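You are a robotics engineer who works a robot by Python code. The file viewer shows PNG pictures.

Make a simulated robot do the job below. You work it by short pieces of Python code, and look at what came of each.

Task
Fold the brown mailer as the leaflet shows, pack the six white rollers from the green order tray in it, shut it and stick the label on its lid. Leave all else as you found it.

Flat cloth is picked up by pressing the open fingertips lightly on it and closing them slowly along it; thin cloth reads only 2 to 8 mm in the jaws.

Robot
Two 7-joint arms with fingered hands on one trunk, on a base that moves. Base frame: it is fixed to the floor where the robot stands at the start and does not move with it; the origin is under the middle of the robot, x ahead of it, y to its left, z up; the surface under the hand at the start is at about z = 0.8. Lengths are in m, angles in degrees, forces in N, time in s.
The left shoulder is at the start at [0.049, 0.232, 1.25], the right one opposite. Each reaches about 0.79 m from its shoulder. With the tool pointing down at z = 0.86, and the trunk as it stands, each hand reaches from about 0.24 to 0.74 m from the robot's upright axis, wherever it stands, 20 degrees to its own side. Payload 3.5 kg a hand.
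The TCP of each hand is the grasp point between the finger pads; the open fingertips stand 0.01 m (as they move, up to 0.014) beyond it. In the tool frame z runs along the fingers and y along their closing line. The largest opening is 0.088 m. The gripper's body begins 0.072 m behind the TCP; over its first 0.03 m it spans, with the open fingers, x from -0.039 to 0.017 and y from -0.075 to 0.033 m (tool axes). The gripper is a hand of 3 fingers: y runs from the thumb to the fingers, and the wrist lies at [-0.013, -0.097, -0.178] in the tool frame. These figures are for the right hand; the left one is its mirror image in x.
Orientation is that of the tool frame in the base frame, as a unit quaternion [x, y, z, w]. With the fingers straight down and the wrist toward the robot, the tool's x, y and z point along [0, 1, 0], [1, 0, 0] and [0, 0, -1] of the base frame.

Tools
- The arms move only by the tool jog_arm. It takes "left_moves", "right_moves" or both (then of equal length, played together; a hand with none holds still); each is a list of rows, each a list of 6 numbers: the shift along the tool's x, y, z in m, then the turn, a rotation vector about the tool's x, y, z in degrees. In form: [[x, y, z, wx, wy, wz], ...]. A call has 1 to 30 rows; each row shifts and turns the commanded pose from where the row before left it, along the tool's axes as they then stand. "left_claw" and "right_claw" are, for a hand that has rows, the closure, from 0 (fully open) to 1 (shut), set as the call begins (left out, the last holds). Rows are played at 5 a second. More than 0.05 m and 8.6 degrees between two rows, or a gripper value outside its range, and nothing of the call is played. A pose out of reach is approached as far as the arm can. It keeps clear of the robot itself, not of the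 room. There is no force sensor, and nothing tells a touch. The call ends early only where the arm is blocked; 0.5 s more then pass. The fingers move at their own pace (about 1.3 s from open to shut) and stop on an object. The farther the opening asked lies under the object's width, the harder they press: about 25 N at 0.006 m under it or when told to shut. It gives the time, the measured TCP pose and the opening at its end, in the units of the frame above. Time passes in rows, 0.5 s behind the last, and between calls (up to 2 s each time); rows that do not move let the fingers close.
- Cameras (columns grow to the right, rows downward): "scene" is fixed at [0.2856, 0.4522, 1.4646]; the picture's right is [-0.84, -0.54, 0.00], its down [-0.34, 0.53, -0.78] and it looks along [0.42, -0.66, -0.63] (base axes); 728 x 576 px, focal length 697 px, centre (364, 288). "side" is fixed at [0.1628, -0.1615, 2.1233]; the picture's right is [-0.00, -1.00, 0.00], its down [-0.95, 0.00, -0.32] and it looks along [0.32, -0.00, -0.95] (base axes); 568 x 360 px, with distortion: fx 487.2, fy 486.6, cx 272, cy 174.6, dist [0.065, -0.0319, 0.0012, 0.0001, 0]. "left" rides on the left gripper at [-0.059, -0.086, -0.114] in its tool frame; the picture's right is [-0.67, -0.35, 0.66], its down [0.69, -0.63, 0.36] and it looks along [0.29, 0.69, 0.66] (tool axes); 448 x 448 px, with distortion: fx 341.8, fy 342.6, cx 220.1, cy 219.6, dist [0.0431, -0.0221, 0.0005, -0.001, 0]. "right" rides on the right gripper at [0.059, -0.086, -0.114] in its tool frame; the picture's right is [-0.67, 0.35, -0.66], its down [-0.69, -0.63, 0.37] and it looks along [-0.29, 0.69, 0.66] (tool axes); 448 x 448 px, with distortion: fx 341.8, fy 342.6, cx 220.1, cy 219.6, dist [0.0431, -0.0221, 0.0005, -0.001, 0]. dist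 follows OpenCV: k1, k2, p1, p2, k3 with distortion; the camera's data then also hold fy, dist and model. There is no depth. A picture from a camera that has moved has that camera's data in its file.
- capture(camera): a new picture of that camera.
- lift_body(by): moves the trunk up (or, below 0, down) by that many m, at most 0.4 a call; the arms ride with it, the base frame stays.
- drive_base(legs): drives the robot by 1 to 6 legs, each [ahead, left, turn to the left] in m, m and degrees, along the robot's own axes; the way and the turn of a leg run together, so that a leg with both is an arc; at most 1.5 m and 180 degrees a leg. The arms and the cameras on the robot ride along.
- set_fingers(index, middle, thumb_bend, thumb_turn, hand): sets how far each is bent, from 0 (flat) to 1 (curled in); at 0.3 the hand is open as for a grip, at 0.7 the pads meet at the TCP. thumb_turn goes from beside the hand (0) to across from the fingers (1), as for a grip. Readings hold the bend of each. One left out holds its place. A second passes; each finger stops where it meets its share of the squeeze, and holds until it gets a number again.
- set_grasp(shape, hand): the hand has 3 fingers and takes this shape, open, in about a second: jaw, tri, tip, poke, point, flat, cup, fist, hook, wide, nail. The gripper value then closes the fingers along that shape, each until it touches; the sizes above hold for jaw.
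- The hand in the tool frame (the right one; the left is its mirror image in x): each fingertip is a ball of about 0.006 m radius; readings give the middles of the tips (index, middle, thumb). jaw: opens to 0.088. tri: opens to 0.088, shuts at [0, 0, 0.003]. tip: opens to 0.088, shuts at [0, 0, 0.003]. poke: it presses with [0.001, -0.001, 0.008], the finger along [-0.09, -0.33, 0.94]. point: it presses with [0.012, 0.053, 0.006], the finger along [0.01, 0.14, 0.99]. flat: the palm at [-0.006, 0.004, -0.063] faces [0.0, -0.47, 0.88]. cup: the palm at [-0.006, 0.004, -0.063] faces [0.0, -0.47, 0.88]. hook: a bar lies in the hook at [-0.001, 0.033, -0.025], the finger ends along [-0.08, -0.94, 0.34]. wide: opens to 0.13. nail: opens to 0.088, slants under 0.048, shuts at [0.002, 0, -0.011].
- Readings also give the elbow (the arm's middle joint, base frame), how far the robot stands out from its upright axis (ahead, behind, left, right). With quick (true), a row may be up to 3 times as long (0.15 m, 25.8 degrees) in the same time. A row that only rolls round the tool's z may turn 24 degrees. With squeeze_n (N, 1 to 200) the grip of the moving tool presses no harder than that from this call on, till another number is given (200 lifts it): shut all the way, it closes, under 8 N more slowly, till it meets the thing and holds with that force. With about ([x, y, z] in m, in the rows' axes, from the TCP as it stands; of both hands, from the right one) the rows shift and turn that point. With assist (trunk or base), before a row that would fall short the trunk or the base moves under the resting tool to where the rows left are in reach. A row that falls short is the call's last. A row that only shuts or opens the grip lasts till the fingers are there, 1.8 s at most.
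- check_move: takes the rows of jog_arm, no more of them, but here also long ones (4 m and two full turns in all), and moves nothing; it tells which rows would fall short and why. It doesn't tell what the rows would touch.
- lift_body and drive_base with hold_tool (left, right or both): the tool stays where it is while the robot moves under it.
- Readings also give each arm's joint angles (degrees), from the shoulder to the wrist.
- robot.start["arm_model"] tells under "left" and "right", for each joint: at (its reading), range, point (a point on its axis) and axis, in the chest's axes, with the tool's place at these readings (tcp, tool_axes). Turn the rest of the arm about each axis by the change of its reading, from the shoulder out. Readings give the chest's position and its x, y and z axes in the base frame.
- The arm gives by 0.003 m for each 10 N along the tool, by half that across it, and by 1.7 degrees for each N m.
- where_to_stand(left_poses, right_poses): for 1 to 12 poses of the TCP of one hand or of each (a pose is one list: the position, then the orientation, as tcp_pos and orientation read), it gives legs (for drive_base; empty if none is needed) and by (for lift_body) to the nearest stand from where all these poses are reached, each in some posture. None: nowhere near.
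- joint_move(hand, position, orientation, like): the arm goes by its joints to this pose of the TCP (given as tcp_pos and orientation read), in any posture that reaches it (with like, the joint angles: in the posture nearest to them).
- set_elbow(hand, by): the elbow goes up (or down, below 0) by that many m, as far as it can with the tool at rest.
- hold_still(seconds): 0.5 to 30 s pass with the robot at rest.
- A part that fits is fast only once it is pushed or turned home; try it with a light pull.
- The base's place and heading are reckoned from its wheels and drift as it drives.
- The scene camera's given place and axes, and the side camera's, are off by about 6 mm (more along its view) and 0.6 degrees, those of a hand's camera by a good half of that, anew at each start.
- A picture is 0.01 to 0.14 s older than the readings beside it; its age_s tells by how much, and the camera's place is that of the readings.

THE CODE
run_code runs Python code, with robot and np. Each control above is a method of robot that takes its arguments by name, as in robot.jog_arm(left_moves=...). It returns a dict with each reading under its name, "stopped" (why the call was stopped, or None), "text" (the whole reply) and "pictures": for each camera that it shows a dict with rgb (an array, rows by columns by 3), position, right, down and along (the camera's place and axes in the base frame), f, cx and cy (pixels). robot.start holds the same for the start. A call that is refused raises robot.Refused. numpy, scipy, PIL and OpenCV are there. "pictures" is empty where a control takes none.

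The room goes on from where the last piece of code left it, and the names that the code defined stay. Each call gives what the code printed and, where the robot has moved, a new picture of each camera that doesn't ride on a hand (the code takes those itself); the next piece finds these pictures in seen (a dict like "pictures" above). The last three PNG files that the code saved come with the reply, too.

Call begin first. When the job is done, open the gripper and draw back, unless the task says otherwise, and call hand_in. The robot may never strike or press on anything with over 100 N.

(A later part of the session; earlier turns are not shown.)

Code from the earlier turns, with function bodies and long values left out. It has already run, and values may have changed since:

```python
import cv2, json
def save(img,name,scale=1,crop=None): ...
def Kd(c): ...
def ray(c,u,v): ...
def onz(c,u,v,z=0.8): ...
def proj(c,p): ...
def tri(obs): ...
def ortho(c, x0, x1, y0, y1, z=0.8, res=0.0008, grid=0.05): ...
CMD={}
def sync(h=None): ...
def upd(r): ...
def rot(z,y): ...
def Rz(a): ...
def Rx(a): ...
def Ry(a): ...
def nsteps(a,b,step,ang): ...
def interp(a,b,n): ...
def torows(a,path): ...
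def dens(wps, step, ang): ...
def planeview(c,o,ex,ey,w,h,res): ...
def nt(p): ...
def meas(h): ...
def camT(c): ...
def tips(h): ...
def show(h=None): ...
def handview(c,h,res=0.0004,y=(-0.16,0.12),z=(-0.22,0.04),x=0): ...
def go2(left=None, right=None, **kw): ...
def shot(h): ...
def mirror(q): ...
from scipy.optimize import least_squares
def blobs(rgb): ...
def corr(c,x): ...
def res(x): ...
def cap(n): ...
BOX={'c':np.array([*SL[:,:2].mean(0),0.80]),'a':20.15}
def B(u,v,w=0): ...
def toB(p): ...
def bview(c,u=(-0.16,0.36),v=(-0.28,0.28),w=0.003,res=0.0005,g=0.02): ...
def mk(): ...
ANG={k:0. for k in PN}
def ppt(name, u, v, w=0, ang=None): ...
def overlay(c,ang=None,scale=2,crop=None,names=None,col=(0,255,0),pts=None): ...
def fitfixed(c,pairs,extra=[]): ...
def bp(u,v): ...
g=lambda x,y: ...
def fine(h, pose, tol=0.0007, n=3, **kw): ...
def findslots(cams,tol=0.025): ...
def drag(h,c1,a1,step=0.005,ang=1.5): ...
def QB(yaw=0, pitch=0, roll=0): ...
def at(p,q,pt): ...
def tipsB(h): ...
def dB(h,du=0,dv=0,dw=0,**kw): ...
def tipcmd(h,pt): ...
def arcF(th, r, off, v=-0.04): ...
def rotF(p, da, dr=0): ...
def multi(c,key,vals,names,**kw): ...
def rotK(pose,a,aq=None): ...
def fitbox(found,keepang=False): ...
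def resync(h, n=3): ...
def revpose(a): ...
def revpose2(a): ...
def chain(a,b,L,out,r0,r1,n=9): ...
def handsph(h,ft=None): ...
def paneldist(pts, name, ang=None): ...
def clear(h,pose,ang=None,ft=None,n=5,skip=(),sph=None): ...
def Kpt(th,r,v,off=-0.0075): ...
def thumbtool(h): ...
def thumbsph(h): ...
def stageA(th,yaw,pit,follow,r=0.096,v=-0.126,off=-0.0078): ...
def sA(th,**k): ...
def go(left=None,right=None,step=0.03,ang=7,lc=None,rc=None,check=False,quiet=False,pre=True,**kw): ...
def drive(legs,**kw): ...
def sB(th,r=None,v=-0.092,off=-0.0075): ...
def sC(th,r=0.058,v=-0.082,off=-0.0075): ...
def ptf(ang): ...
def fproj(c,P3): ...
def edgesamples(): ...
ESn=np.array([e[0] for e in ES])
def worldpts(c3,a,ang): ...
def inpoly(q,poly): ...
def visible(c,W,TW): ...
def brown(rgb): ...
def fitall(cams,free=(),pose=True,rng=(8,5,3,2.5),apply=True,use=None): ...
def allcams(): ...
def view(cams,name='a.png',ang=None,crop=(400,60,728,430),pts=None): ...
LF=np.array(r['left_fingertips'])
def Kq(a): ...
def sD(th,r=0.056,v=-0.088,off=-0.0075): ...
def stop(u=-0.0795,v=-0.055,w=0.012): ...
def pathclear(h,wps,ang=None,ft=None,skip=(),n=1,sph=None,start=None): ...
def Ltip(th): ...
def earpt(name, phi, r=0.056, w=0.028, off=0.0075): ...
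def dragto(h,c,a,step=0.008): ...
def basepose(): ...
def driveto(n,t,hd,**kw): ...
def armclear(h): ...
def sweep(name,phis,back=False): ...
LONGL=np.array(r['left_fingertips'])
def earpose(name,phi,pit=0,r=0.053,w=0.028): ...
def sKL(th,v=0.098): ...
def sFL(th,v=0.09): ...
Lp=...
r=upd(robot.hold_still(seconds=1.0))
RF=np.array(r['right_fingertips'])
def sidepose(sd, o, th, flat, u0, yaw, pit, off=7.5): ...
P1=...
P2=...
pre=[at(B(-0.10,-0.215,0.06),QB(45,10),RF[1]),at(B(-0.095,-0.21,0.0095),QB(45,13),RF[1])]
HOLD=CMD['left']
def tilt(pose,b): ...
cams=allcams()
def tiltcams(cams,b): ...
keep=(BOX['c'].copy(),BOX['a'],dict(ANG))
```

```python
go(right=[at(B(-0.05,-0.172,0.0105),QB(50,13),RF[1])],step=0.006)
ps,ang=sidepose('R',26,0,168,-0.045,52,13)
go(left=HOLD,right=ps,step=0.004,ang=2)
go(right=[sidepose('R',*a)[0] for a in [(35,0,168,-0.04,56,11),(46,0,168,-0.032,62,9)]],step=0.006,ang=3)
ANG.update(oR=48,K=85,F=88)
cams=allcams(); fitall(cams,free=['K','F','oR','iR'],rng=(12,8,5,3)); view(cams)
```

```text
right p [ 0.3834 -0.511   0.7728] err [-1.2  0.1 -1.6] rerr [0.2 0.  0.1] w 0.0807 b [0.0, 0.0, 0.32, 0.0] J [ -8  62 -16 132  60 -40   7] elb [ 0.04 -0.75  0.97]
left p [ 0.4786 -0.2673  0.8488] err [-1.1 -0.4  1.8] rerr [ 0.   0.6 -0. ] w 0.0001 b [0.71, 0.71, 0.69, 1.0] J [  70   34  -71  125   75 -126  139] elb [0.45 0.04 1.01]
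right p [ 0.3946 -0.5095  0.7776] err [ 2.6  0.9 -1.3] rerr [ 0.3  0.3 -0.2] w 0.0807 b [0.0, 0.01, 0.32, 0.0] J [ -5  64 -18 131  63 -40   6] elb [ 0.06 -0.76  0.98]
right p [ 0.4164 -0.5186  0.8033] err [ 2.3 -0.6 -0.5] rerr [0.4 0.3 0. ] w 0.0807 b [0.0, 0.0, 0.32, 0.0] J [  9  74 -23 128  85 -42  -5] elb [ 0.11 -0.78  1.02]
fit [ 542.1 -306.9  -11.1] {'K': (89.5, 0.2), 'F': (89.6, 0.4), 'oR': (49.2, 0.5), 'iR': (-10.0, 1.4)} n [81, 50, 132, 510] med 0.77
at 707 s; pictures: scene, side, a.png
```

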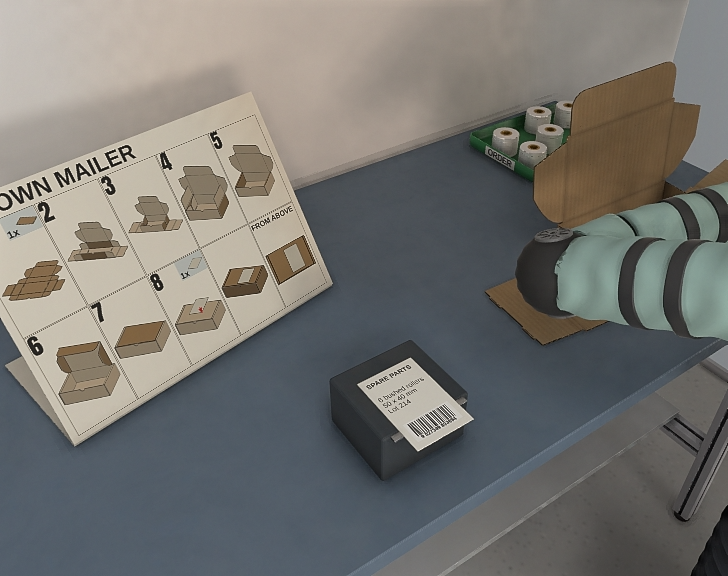

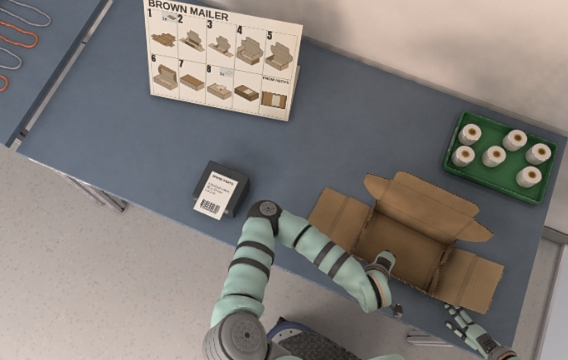

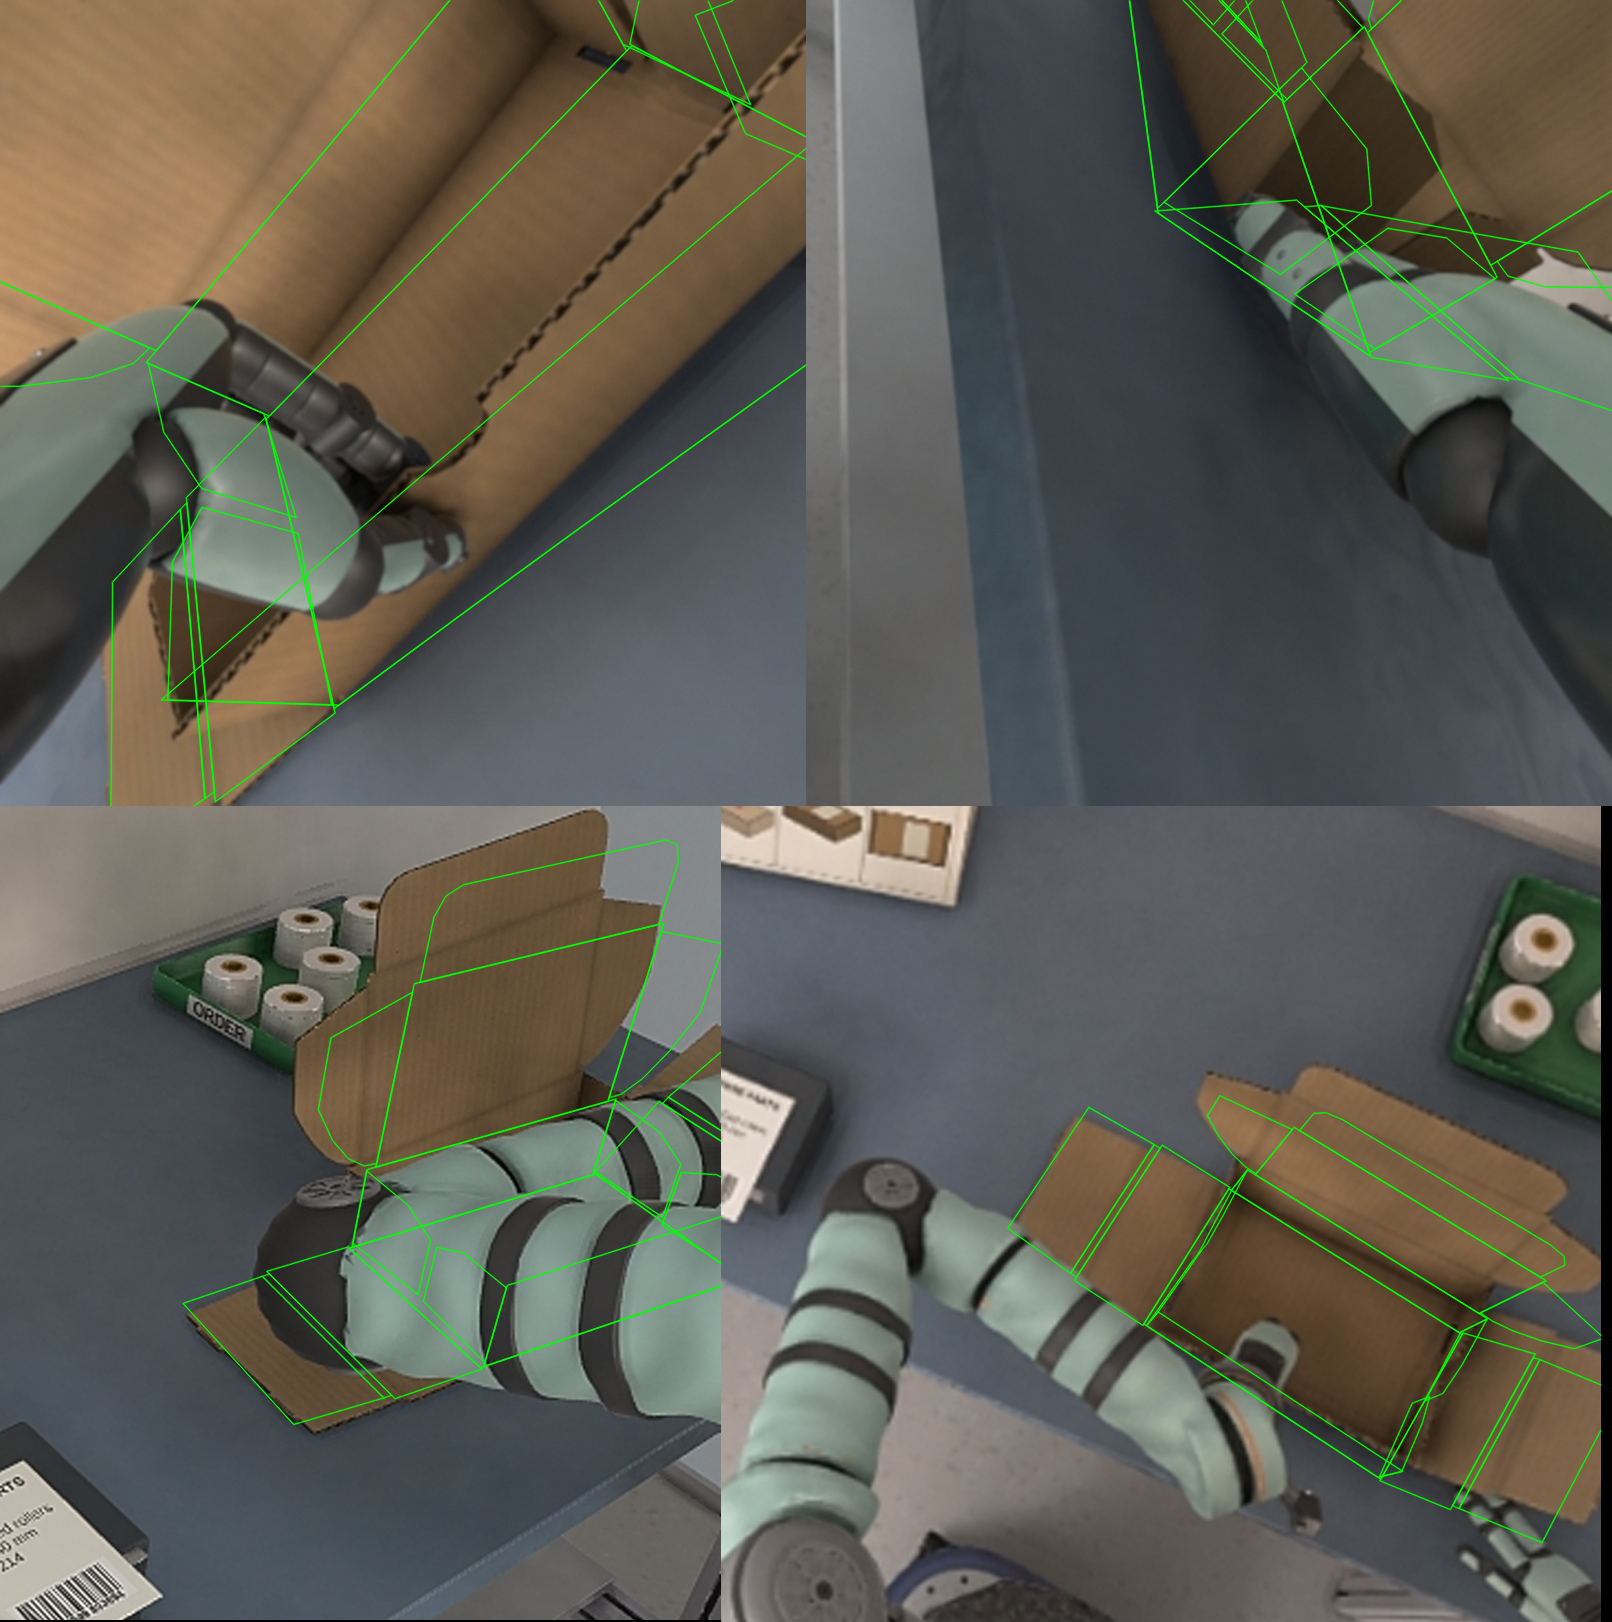

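```python
TILT=np.zeros(3)  # roll about u, pitch about v (deg), lift (mm)
def tmat(c,a,t):
    Q=Rz(a)*Rx(t[0])*Ry(t[1])*Rz(-a); return Q,np.array([0,0,t[2]/1000])
def untilt(cams,c=None,a=None,t=None):
    c=BOX['c'] if c is None else c; a=BOX['a'] if a is None else a; t=TILT if t is None else t
    Q,d=tmat(c,a,t); Qi=Q.inv(); o=[]
    for k in cams:
        k=dict(k); k['position']=c+Qi.apply(k['position']-c-d)
        for n in ('right','down','along'): k[n]=Qi.apply(k[n])
        o.append(k)
    return o
def fit6(cams,free=(),rng=(14,10,7,5,3),apply=True,use=None,tie=None,quiet=False):
    names=list(free);x=np.r_[BOX['c'][:2]*1000,BOX['a'],TILT,[ANG[n] for n in names]].astype(float);x0=x.copy()
    def un(x):
        an={**ANG,**dict(zip(names,x[6:]))}
        for a_,b_ in (tie or {}).items(): an[a_]=an[b_]
        return (np.array([x[0]/1000,x[1]/1000,0.8]),x[2],an)
    for rg in rng:
        W,D,TW=worldpts(*un(x));obs=[]
        for ci,c in enumerate(untilt(cams,*un(x)[:2],x[3:6])):
            uv,ok=fproj(c,W);uv2,_=fproj(c,W+D*0.001);tv=uv2-uv;ln=np.linalg.norm(tv,axis=1);nv=np.stack([-tv[:,1],tv[:,0]],1)/ln[:,None]
            H,Wd=c['rgb'].shape[:2];sc=c['f']/np.maximum((W-c['position'])@c['along'],0.03)/1000
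            ok&=(uv[:,0]>4)&(uv[:,1]>4)&(uv[:,0]<Wd-5)&(uv[:,1]<H-5)&visible(c,W,TW)&(ln>0.25*sc)
            if use is not None: ok&=np.isin(ESn,use)
            idx=np.nonzero(ok)[0]
            if len(idx)==0: continue
            im=cv2.GaussianBlur(np.log(c['rgb'].astype('f4')+15),(0,0),0.8);bm=brown(c['rgb']).astype('f4')
            s=np.linspace(-1,1,33);off=s[None,:]*np.maximum(rg*sc[idx],1.5)[:,None]
            def samp(I,o): return cv2.remap(I,(uv[idx,0,None]+nv[idx,0,None]*o).astype('f4'),(uv[idx,1,None]+nv[idx,1,None]*o).astype('f4'),cv2.INTER_LINEAR,borderMode=cv2.BORDER_REPLICATE)
            g=np.linalg.norm(samp(im,off+1)-samp(im,off-1),axis=2)
            nb=np.maximum(samp(bm,off+3),samp(bm,off-3));g=g*nb*np.exp(-0.5*s[None,:]**2)
            j=g.argmax(1);gm=g.max(1);good=(gm>0.10)&(j>0)&(j<32)
            idx2=idx[good];tg=uv[idx2]+nv[idx2]*off[good,j[good]][:,None]
            obs.append((ci,idx2,tg,nv[idx2],1/np.hypot(1.2*sc[idx2],0.6)))
        def f(y):
            W,_,_=worldpts(*un(y));cs=untilt(cams,*un(y)[:2],y[3:6]);o=[((fproj(cs[ci],W[i])[0]-tg)*nv).sum(1)*w for ci,i,tg,nv,w in obs]
            return np.r_[np.concatenate(o),(y-x0)/np.r_[10,10,5,4,4,8,np.full(len(names),8.)]]
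        s_=least_squares(f,x,loss='cauchy',f_scale=1.0+rg/6,max_nfev=12);x=s_.x
    sd=np.sqrt(np.diag(np.linalg.pinv(s_.jac.T@s_.jac)))
    if not quiet: print('fit6',np.round(x[:6],1),{n:(round(float(v),1),round(float(e),1)) for n,v,e in zip(names,x[6:],sd[6:])},'n',[len(o[1]) for o in obs],'med',round(float(np.median(np.abs(s_.fun))),2))
    if apply:
        c3,a,ang=un(x);BOX['c']=c3;BOX['a']=float(a);ANG.update({k:float(v) for k,v in ang.items()});TILT[:]=x[3:6]
def view(cams,name='a.png',ang=None,crop=(400,40,728,400),pts=None):
    cams=untilt(cams)
    a=np.hstack([overlay(cams[0],ang,scale=1.7,pts=pts),overlay(cams[1],ang,scale=1.7,pts=pts)])
    s=overlay(cams[2],ang,scale=2.0,crop=crop);d=overlay(cams[3],ang,scale=3.2,crop=(275,125,540,350))
    hh=max(s.shape[0],d.shape[0]);pad=lambda I,h,w:np.pad(I,((0,h-I.shape[0]),(0,w-I.shape[1]),(0,0)))
    b=np.hstack([pad(s,hh,s.shape[1]),pad(d,hh,d.shape[1])]);w=max(a.shape[1],b.shape[1])
    save(np.vstack([pad(a,a.shape[0],w),pad(b,hh,w)]),name)
BOX['c']=np.array([0.551,-0.303,0.8]);BOX['a']=-5;ANG.update(oR=35,iR=0,K=85,F=86);TILT[:]=[-3,0,5]
for i in range(3): fit6(cams,free=['K','F','oR','oL'],rng=(18,14,10,7,5,3))
view(cams); print(tipsB('right'))
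```

```text
fit6 [ 552.9 -307.6   -5.8   -3.3    0.     8.3] {'K': (84.0, 0.1), 'F': (78.6, 0.2), 'oR': (27.3, 0.4), 'oL': (3.3, 0.2)} n [183, 143, 461, 753] med 0.38
fit6 [ 552.9 -307.6   -5.8   -3.3    0.     8.3] {'K': (84.0, 0.1), 'F': (78.6, 0.2), 'oR': (27.2, 0.4), 'oL': (3.3, 0.2)} n [180, 143, 461, 752] med 0.36
fit6 [ 552.9 -307.6   -5.8   -3.3    0.     8.3] {'K': (84.0, 0.1), 'F': (78.6, 0.2), 'oR': (27.1, 0.4), 'oL': (3.3, 0.2)} n [184, 142, 462, 751] med 0.36
[[ -78.3 -154.9   37.2]
 [ -57.5 -159.1   33.1]
 [-118.9 -171.1   50.2]]
at 707 s; pictures: a.png
```

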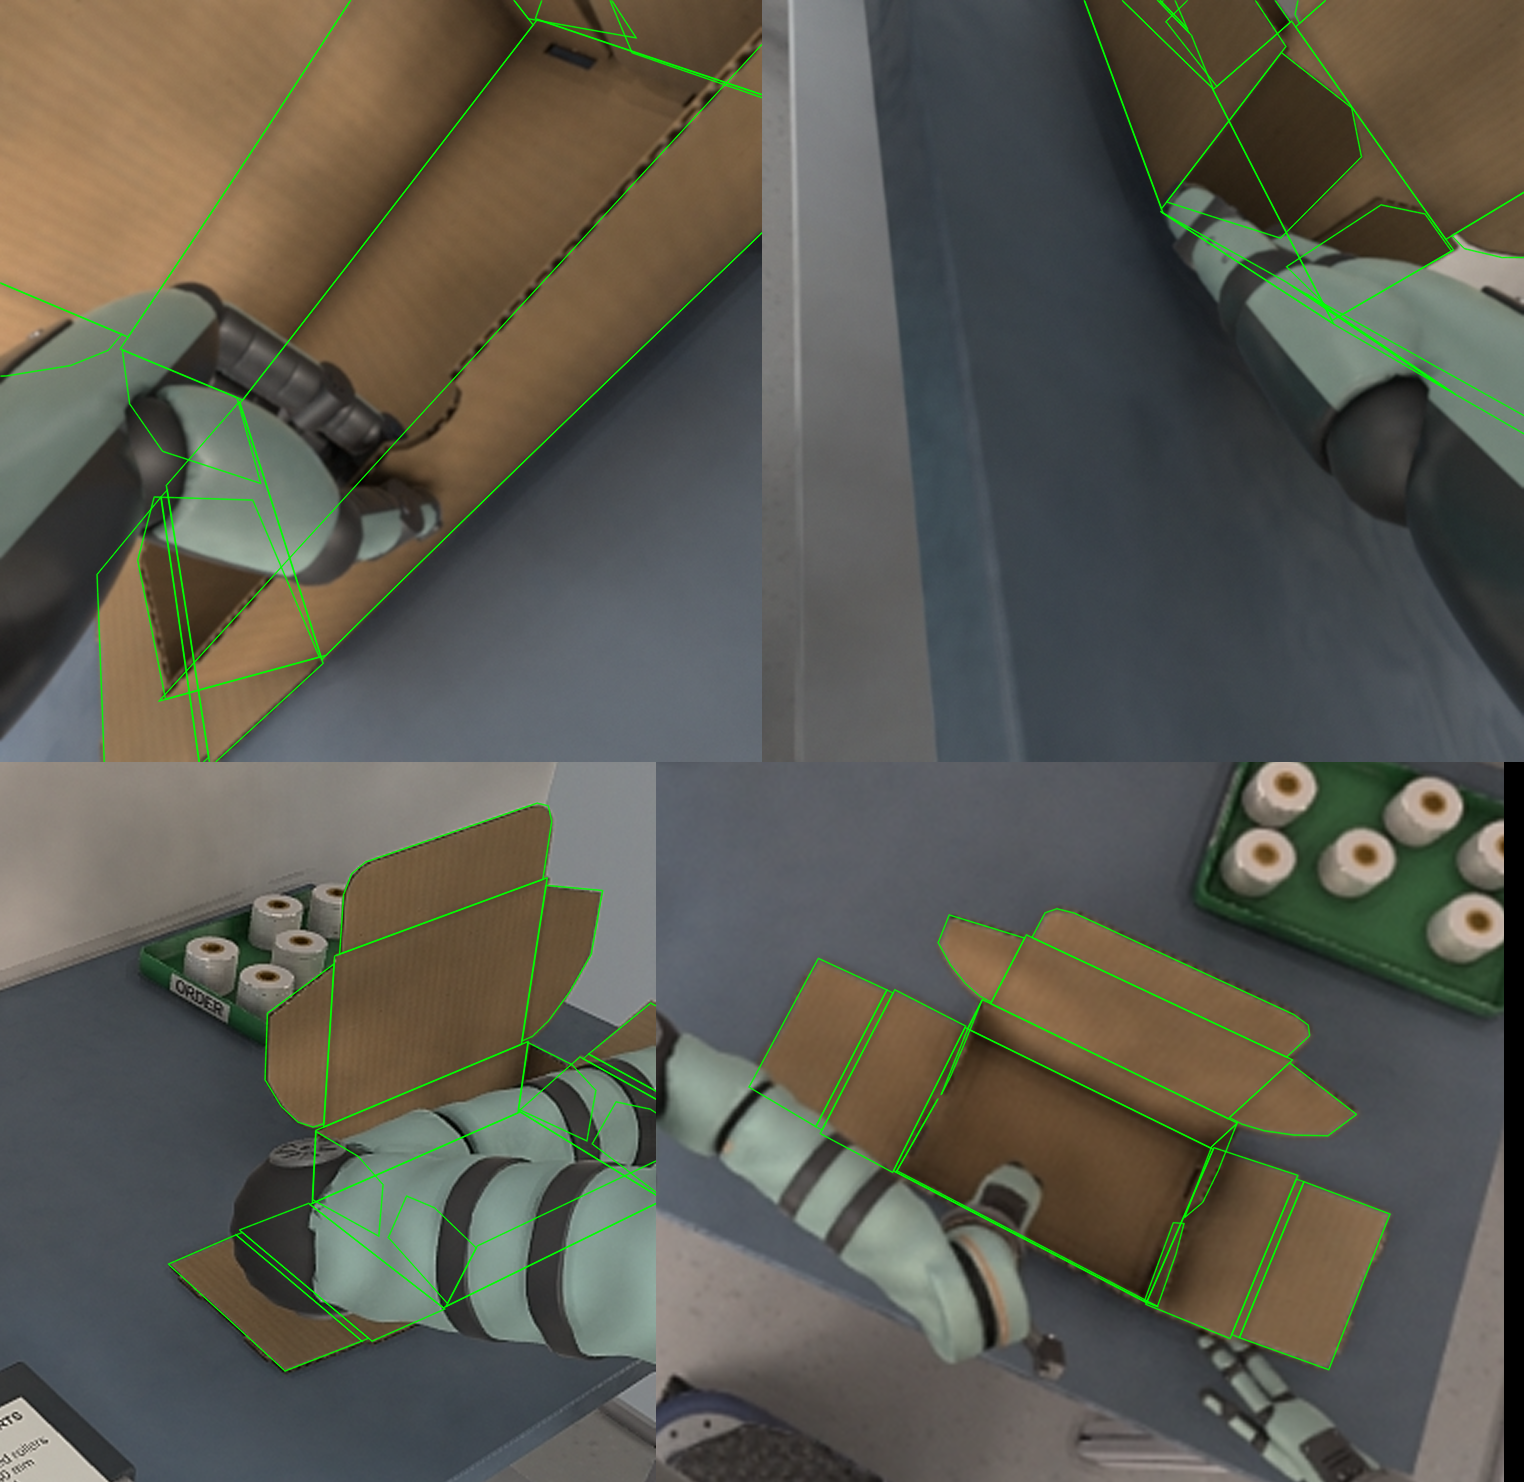

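```python
go(left=[CMD['left']]*3,lc=0.55)
go(left=[(CMD['left'][0]+[0,0,0.065],None)],step=0.015)
go(left=[(B(0.0,0.035,0.11),QB(-45))],lc=0)
cams=allcams(); fit6(cams,free=['K','F','oR','oL']); fit6(cams,free=['K','F','oR','oL']); view(cams); print(tipsB('right'),armclear('left'))
```

```text
left p [ 0.4783 -0.2671  0.8488] err [-1.4 -0.1  1.8] rerr [ 0.1  0.5 -0. ] w 0.0386 b [0.52, 0.52, 0.53, 1.0] J [  70   34  -71  125   75 -127  139] elb [0.44 0.04 1.01]
left p [ 0.4812 -0.2703  0.9124] err [ 1.5 -3.3  0.4] rerr [ 0.1  0.5 -0. ] w 0.0391 b [0.52, 0.52, 0.52, 1.0] J [  80   36  -67  128   91 -132  145] elb [0.46 0.03 1.06]
left p [ 0.5554 -0.275   0.912 ] err [-1.  -2.1  2. ] rerr [ 0.1  0.1 -0.4] w 0.0805 b [0.31, 0.3, 0.35, 0.97] J [ 66  40 -49 112  80 -89  57] elb [0.44 0.08 1.02]
fit6 [ 550.2 -300.7   -4.7   -0.8    7.3   14.9] {'K': (91.5, 0.3), 'F': (82.1, 0.5), 'oR': (33.8, 0.5), 'oL': (8.1, 0.5)} n [158, 68, 115, 414] med 0.77
fit6 [ 552.7 -298.2   -5.2   -0.7   11.2   20.7] {'K': (99.3, 0.2), 'F': (73.6, 0.4), 'oR': (30.2, 0.4), 'oL': (7.7, 0.4)} n [164, 69, 117, 443] med 0.75
[[ -78.6 -163.3   37.8]
 [ -58.  -166.7   35.4]
 [-119.4 -179.    50.6]] {'disp': 79, 'table': 159, 'leaflet': 277, 'tray': 365}
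at 713 s; pictures: scene, side, a.png
```

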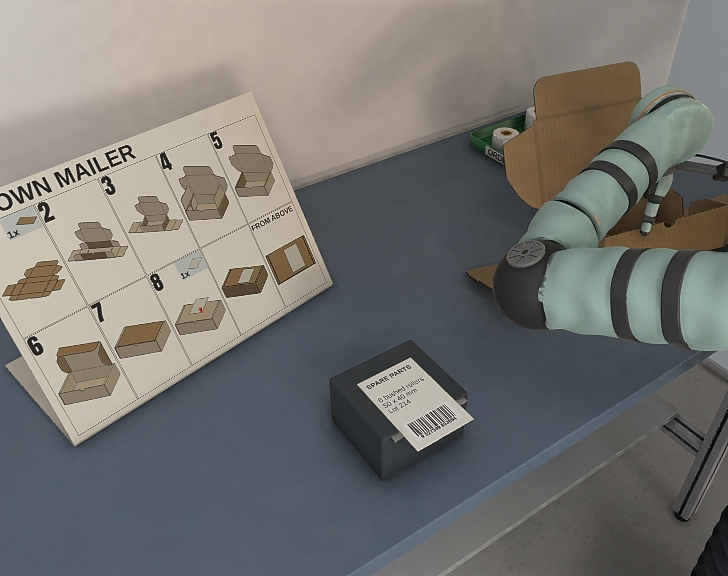

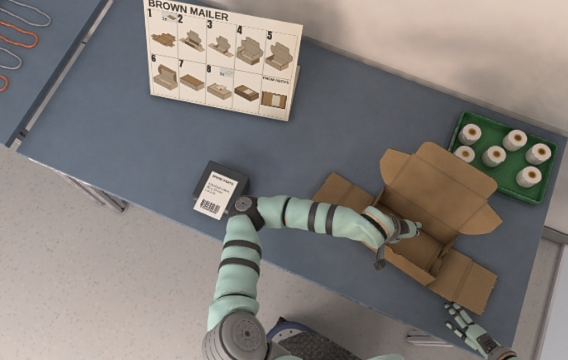

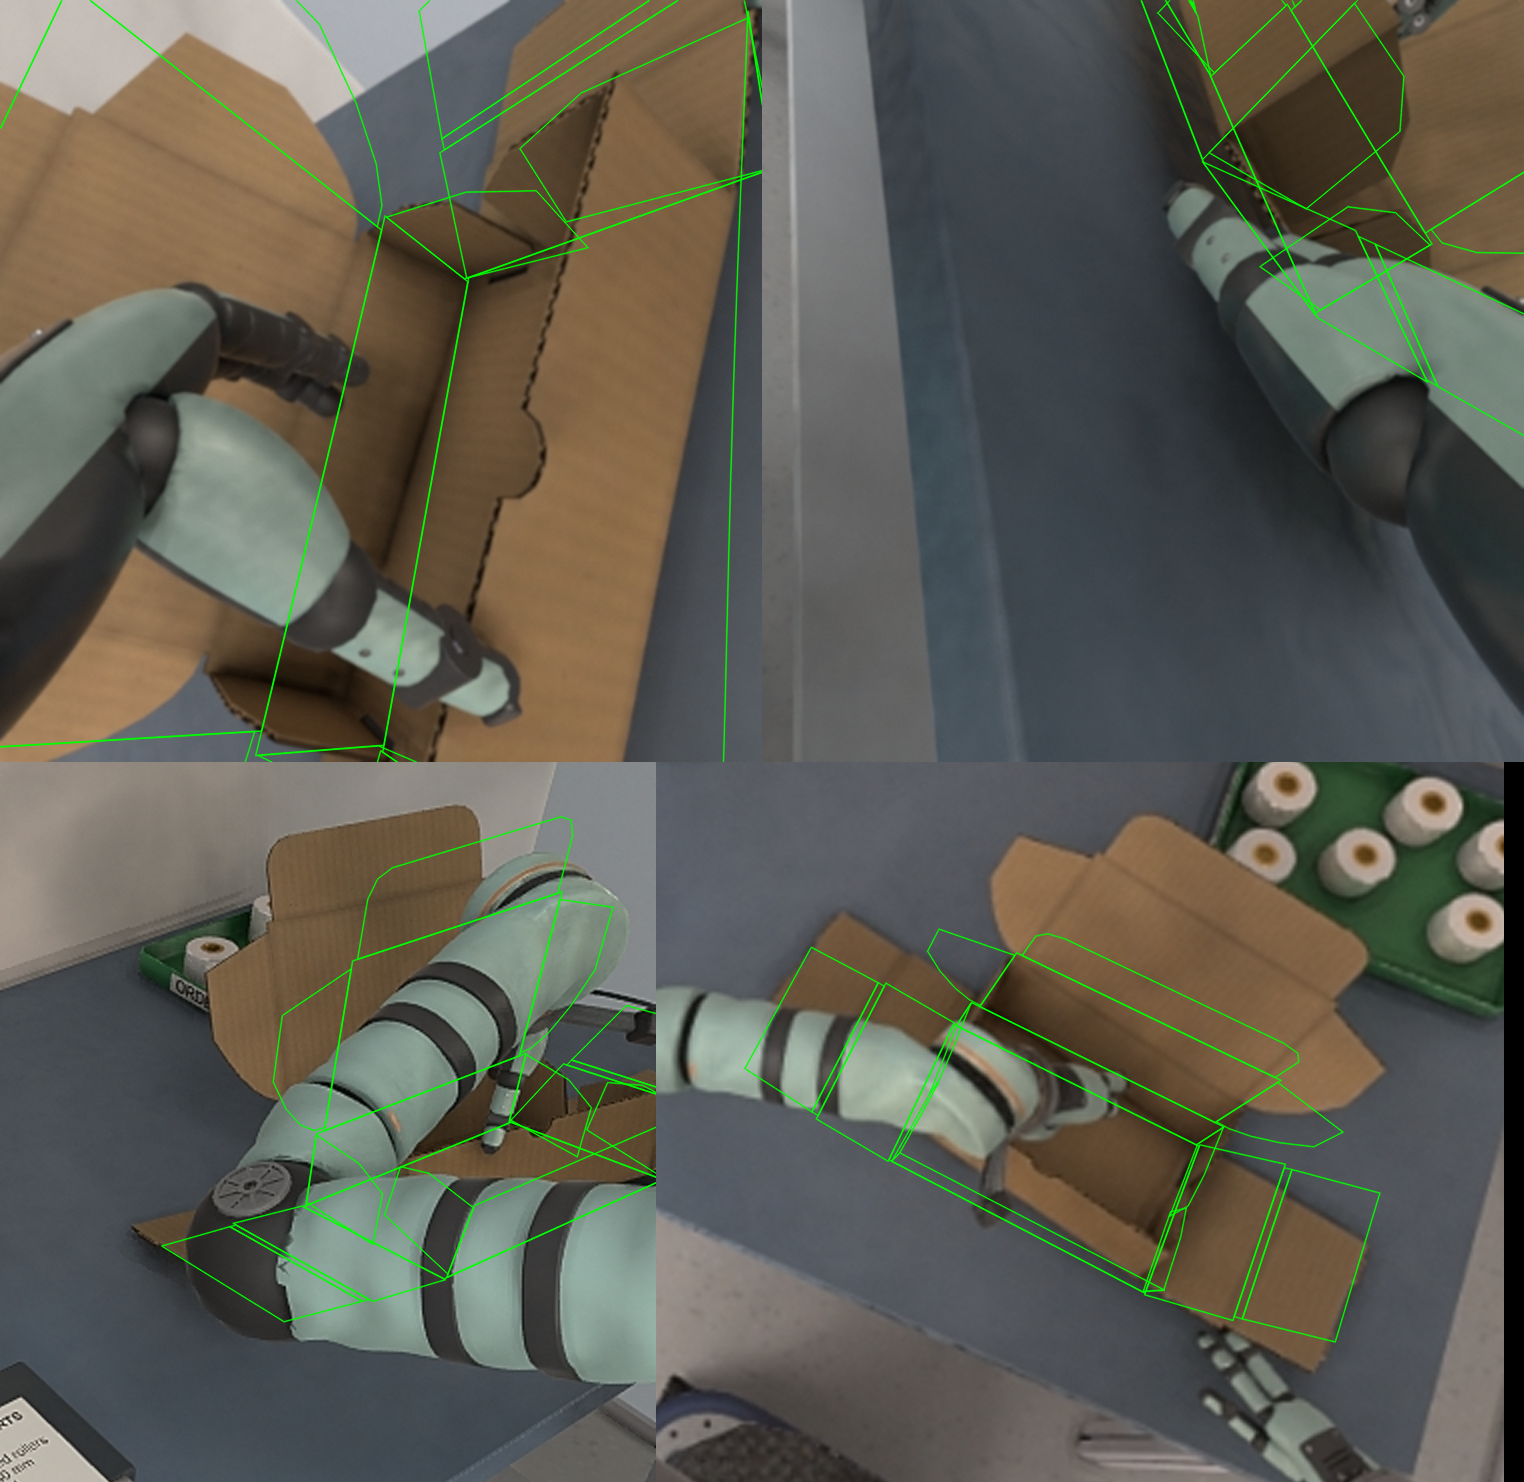

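```python
for b,a in ((20,-11),(25,-11),(29,-11)):
    BOX['c']=np.array([0.566,-0.303,0.8]);BOX['a']=a;ANG.update(oR=10,oL=0,iR=0,K=83,F=82);TILT[:]=[0,b,71.5*np.sin(np.radians(b))]
    for i in range(3): fit6(cams,free=['K','F','oR','oL'],rng=(18,14,10,7,5,3),quiet=i<2)
view(cams); print(tipsB('right'),tipsB('left'))
```

```text
fit6 [ 572.6 -297.5  -12.5    0.6   17.4   22.2] {'K': (81.4, 0.1), 'F': (83.2, 0.2), 'oR': (9.6, 0.2), 'oL': (1.3, 0.2)} n [382, 136, 296, 719] med 0.54
fit6 [ 572.6 -297.5  -12.5    0.6   17.4   22.2] {'K': (81.4, 0.1), 'F': (83.2, 0.2), 'oR': (9.6, 0.2), 'oL': (1.3, 0.2)} n [383, 136, 293, 717] med 0.53
fit6 [ 572.5 -297.5  -12.5    0.6   17.4   22.2] {'K': (81.4, 0.1), 'F': (83.3, 0.2), 'oR': (9.6, 0.2), 'oL': (1.3, 0.2)} n [380, 136, 296, 715] med 0.53
[[ -76.4 -176.9   37.8]
 [ -55.5 -177.7   35.4]
 [-114.9 -197.7   50.6]] [[ 14.1 -16.3 109.9]
 [ 23.4  -5.  107.8]
 [-61.4  50.1 110. ]]
at 713 s; pictures: a.png
```

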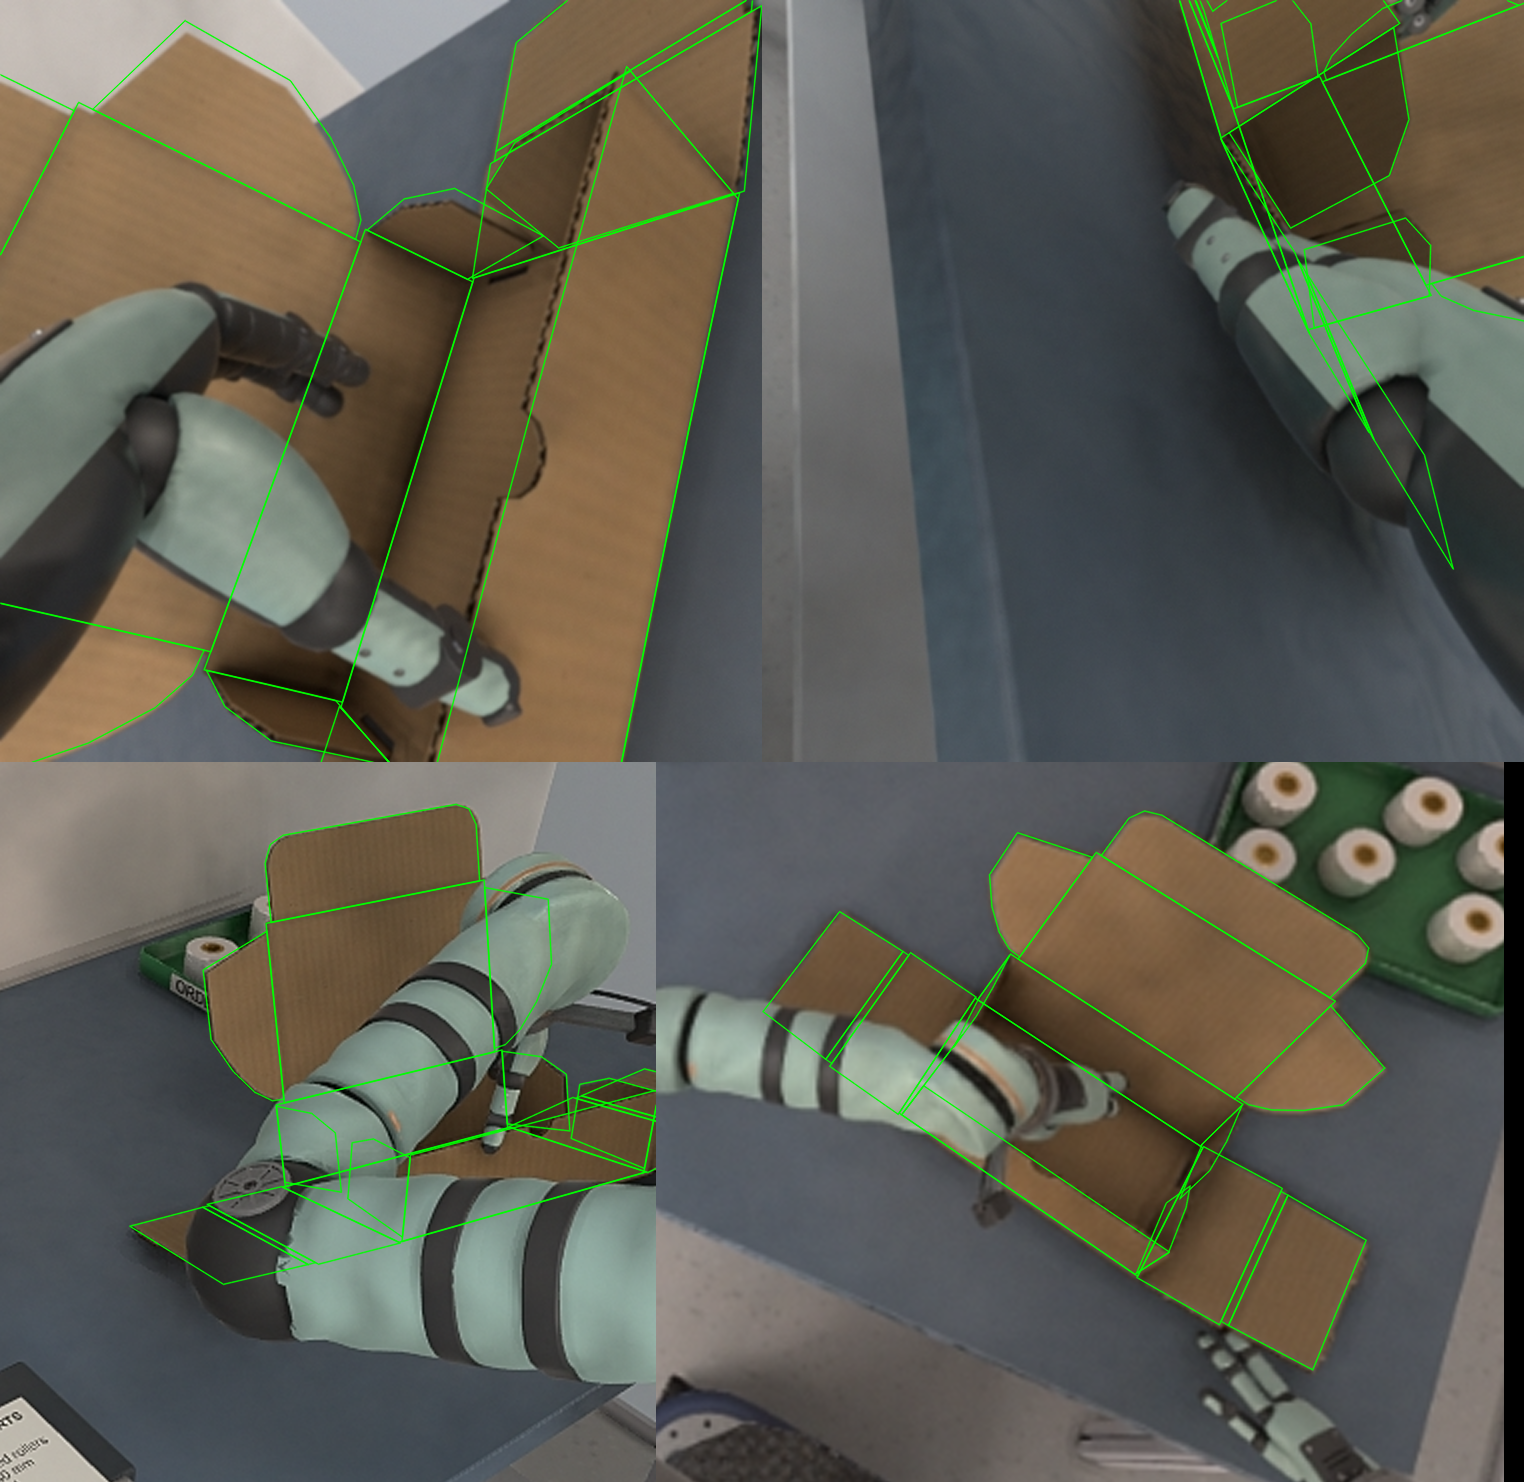

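```python
go(left=[(CMD['left'][0]+[-0.004,0,0.022],None)],step=0.008)
go(left=[(B(0.014,0.035,0.132),QB(-45))],step=0.015)
cams=allcams(); fit6(cams,free=['K','F','oR','oL'],rng=(10,7,5,3))
go(left=[(B(0.012,0.035,0.055),QB(-45))],step=0.012)
go(left=[(B(0.005,0.035,0.005),QB(-45))],step=0.004); print(armclear('left'))
cams=allcams()
BOX['c']=B(-0.003,0,0);TILT[:]=[0,0,1.0];ANG.update(oR=38)
for i in range(3): fit6(cams,free=['K','F','oR','iR'],rng=(14,10,7,5,3),quiet=i<2,tie={'sR':'iR'})
view(cams); print(tipsB('right'),tipsB('left'))
```

```text
left p [ 0.5519 -0.2746  0.9316] err [-0.5 -1.8 -0.4] rerr [ 0.2 -0.  -0. ] w 0.0805 b [0.31, 0.3, 0.35, 0.97] J [ 69  42 -48 114  83 -91  59] elb [0.44 0.08 1.03]
left p [ 0.5944 -0.2698  0.9329] err [ 0.6 -3.4  0.9] rerr [ 0.1  0.3 -0.1] w 0.0805 b [0.31, 0.3, 0.35, 0.97] J [ 69  41 -46 103  89 -86  40] elb [0.44 0.07 1.03]
fit6 [ 571.4 -297.6  -12.5    0.6   17.7   21.5] {'K': (81.2, 0.1), 'F': (83.7, 0.2), 'oR': (10.0, 0.2), 'oL': (1.8, 0.2)} n [345, 142, 335, 698] med 0.51
left p [ 0.5895 -0.2671  0.8554] err [-1.2 -1.1  0.4] rerr [ 0.1  0.2 -0.1] w 0.0805 b [0.31, 0.3, 0.35, 0.97] J [ 60  38 -47 101  78 -79  34] elb [0.42 0.08 0.98]
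left p [ 0.584  -0.2642  0.8101] err [0.1 0.3 5.1] rerr [-0.6 -0.4 -0.1] w 0.0791 b [0.31, 0.29, 0.37, 0.97] J [ 55  36 -48  99  71 -73  30] elb [0.4  0.08 0.96]
{'disp': 28, 'table': 99, 'leaflet': 281, 'tray': 296}
fit6 [ 574.3 -300.3  -10.     0.4   -0.5    0.2] {'K': (81.1, 0.1), 'F': (84.3, 0.2), 'oR': (29.6, 0.6), 'iR': (1.1, 0.8)} n [228, 167, 593, 667] med 0.41
[[ -87.  -170.9   36.6]
 [ -66.2 -174.5   30.6]
 [-126.3 -189.9   49.7]] [[ 33.1  -2.6   8.7]
 [ 45.6   5.3   8.6]
 [-30.1  74.    7.5]]
at 724 s; pictures: scene, side, a.png
```

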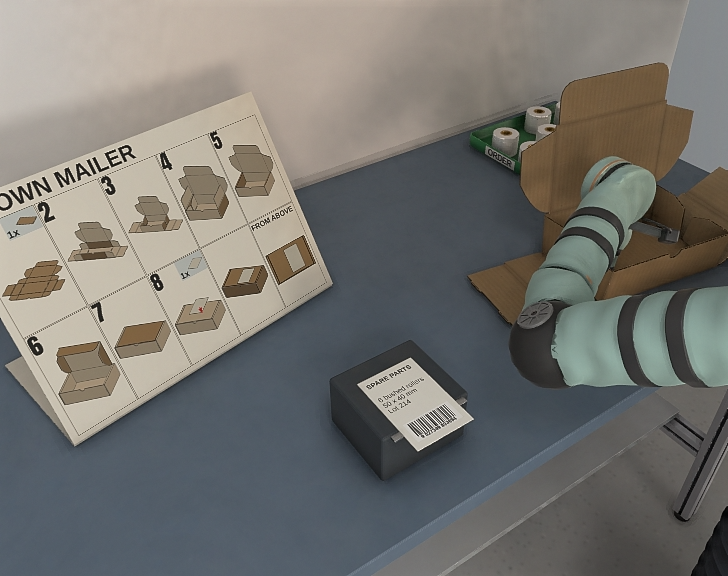

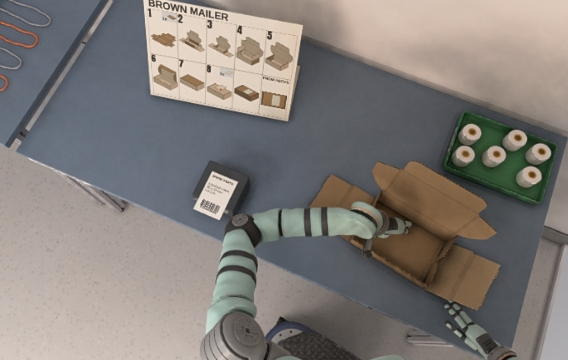

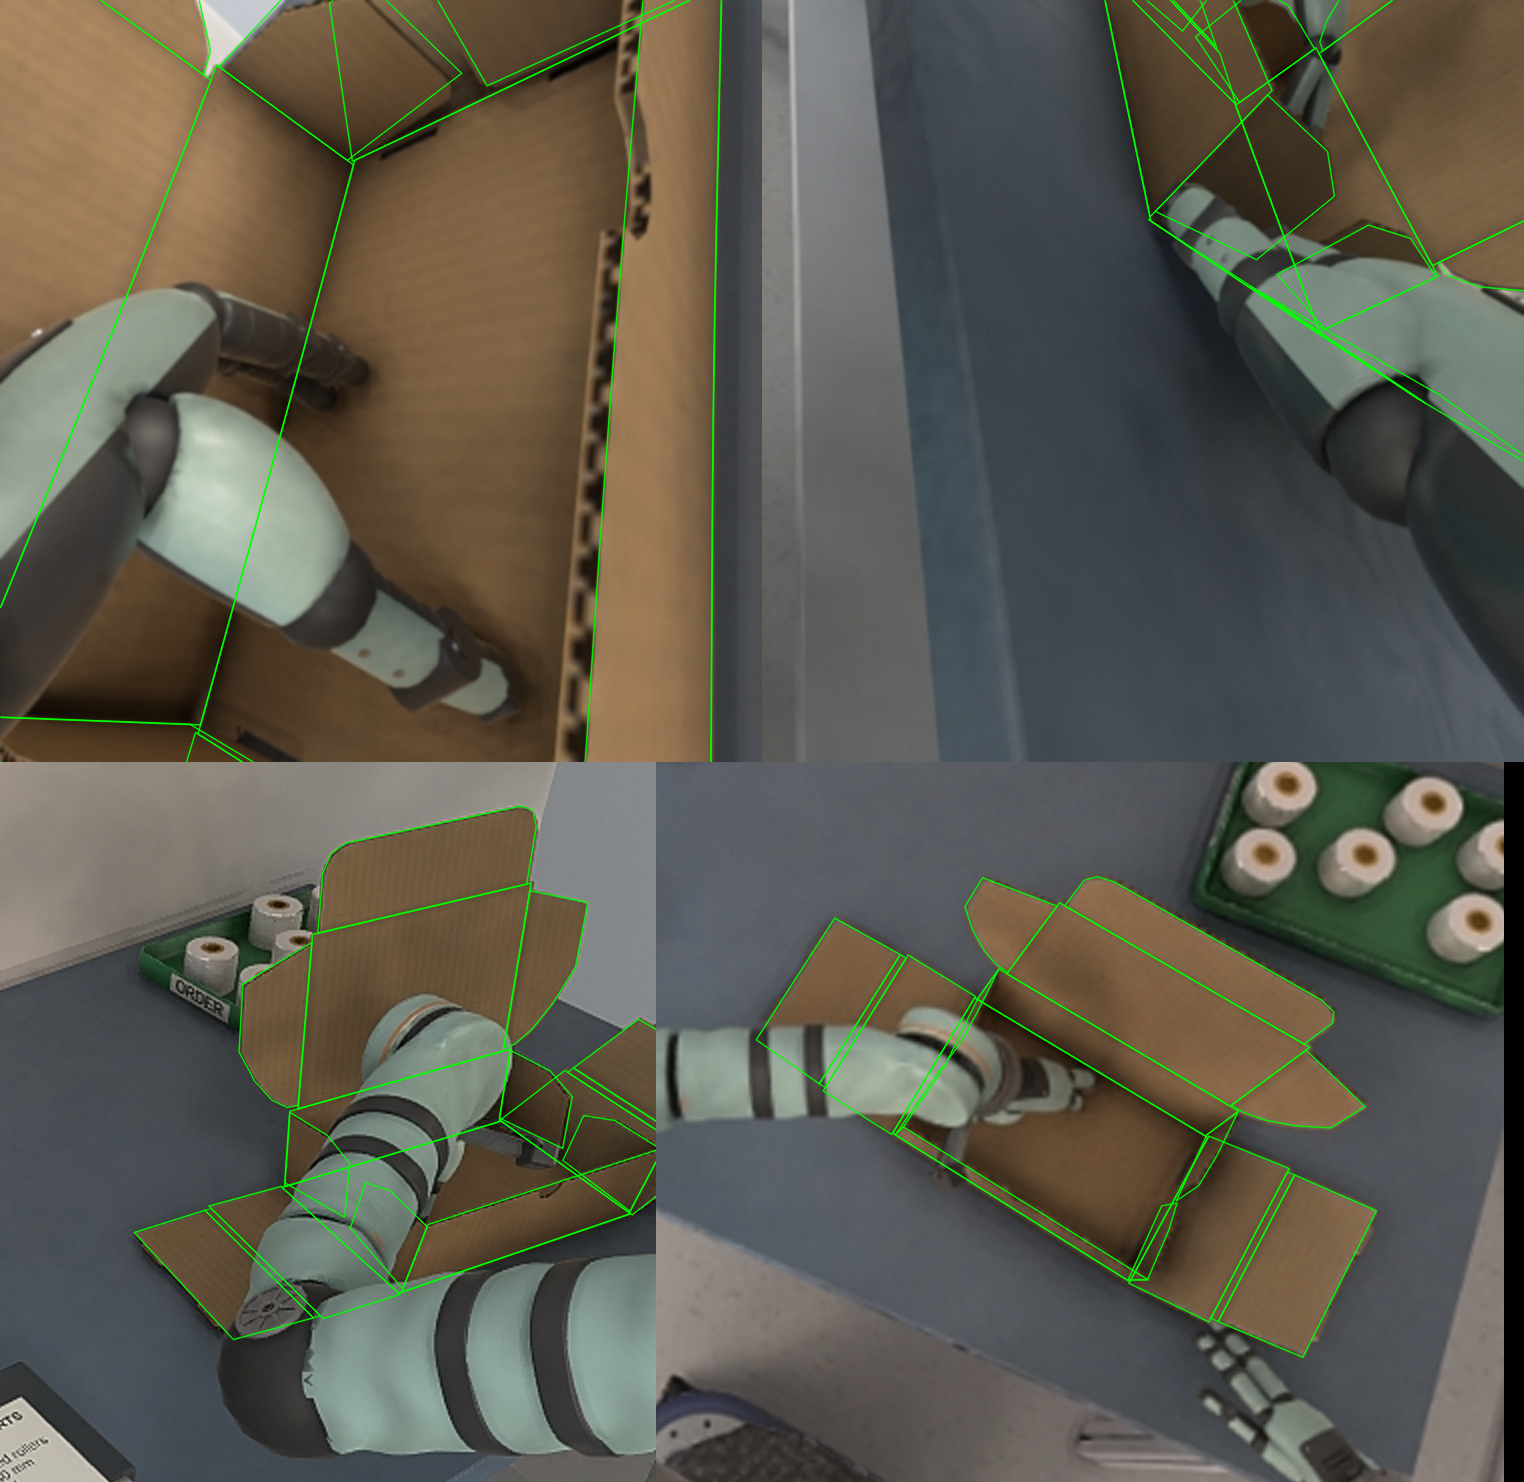

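```python
TILT[:]=0
q=CMD['right'][1]
go(right=[at(B(-0.066,-0.176,0.014),q,RF[1]),at(B(-0.10,-0.20,0.014),q,RF[1]),at(B(-0.115,-0.21,0.06),q,RF[1]),at(B(-0.09,-0.19,0.12),QB(65,13),RF[1])],step=0.008)
ANG.update(oR=14,iR=0,sR=0)
cams=allcams(); fitall(cams,free=['K','F','oR','eKR','eFR'],rng=(14,10,7,5,3)); view(cams)
def earpress(sd,wall,target=91.5):
    sv=1 if sd=='L' else -1; h='left' if sv>0 else 'right'; ft=LF if sv>0 else RF
    u=0.03 if wall=='K' else -0.010
    for w in np.arange(0.09,0.04,-0.0005):
        ps=at(B(u,sv*0.088,w),QB(-sv*85,13),ft[1])
        c=[c for c in clear(h,ps,ang={wall:target},ft=ft,n=20) if c[1]=='e'+wall+sd][0]
        if c[0]<0: break
    return ps,w,clear(h,ps,ang={'K':target,'F':target},ft=ft,n=4)
for wl in 'KF': print(earpress('R',wl)[1:])
```

```text
right p [ 0.3996 -0.5353  0.8834] err [ 2.3  0.  -0.5] rerr [0.2 0.1 0.2] w 0.0807 b [0.0, 0.0, 0.32, 0.0] J [ -3  89  -4 132 116 -37 -28] elb [ 0.09 -0.79  1.11]
fit [ 573.7 -300.3  -10.3] {'K': (81.9, 0.1), 'F': (83.4, 0.2), 'oR': (17.0, 0.1), 'eKR': (91.5, 0.3), 'eFR': (96.0, 0.4)} n [245, 551, 587, 664] med 0.52
(np.float64(0.05149999999999996), [(-0.1, 'eKR', 'middle'), (8.1, 'eFR', 'index'), (32.3, 'dR', 'middle'), (32.7, 'K', 'middle')])
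(np.float64(0.05949999999999997), [(-0.4, 'eFR', 'index'), (16.8, 'F', 'thumb'), (18.3, 'eKR', 'middle'), (45.3, 'iR', 'thumb')])
at 731 s; pictures: scene, side, a.png
```

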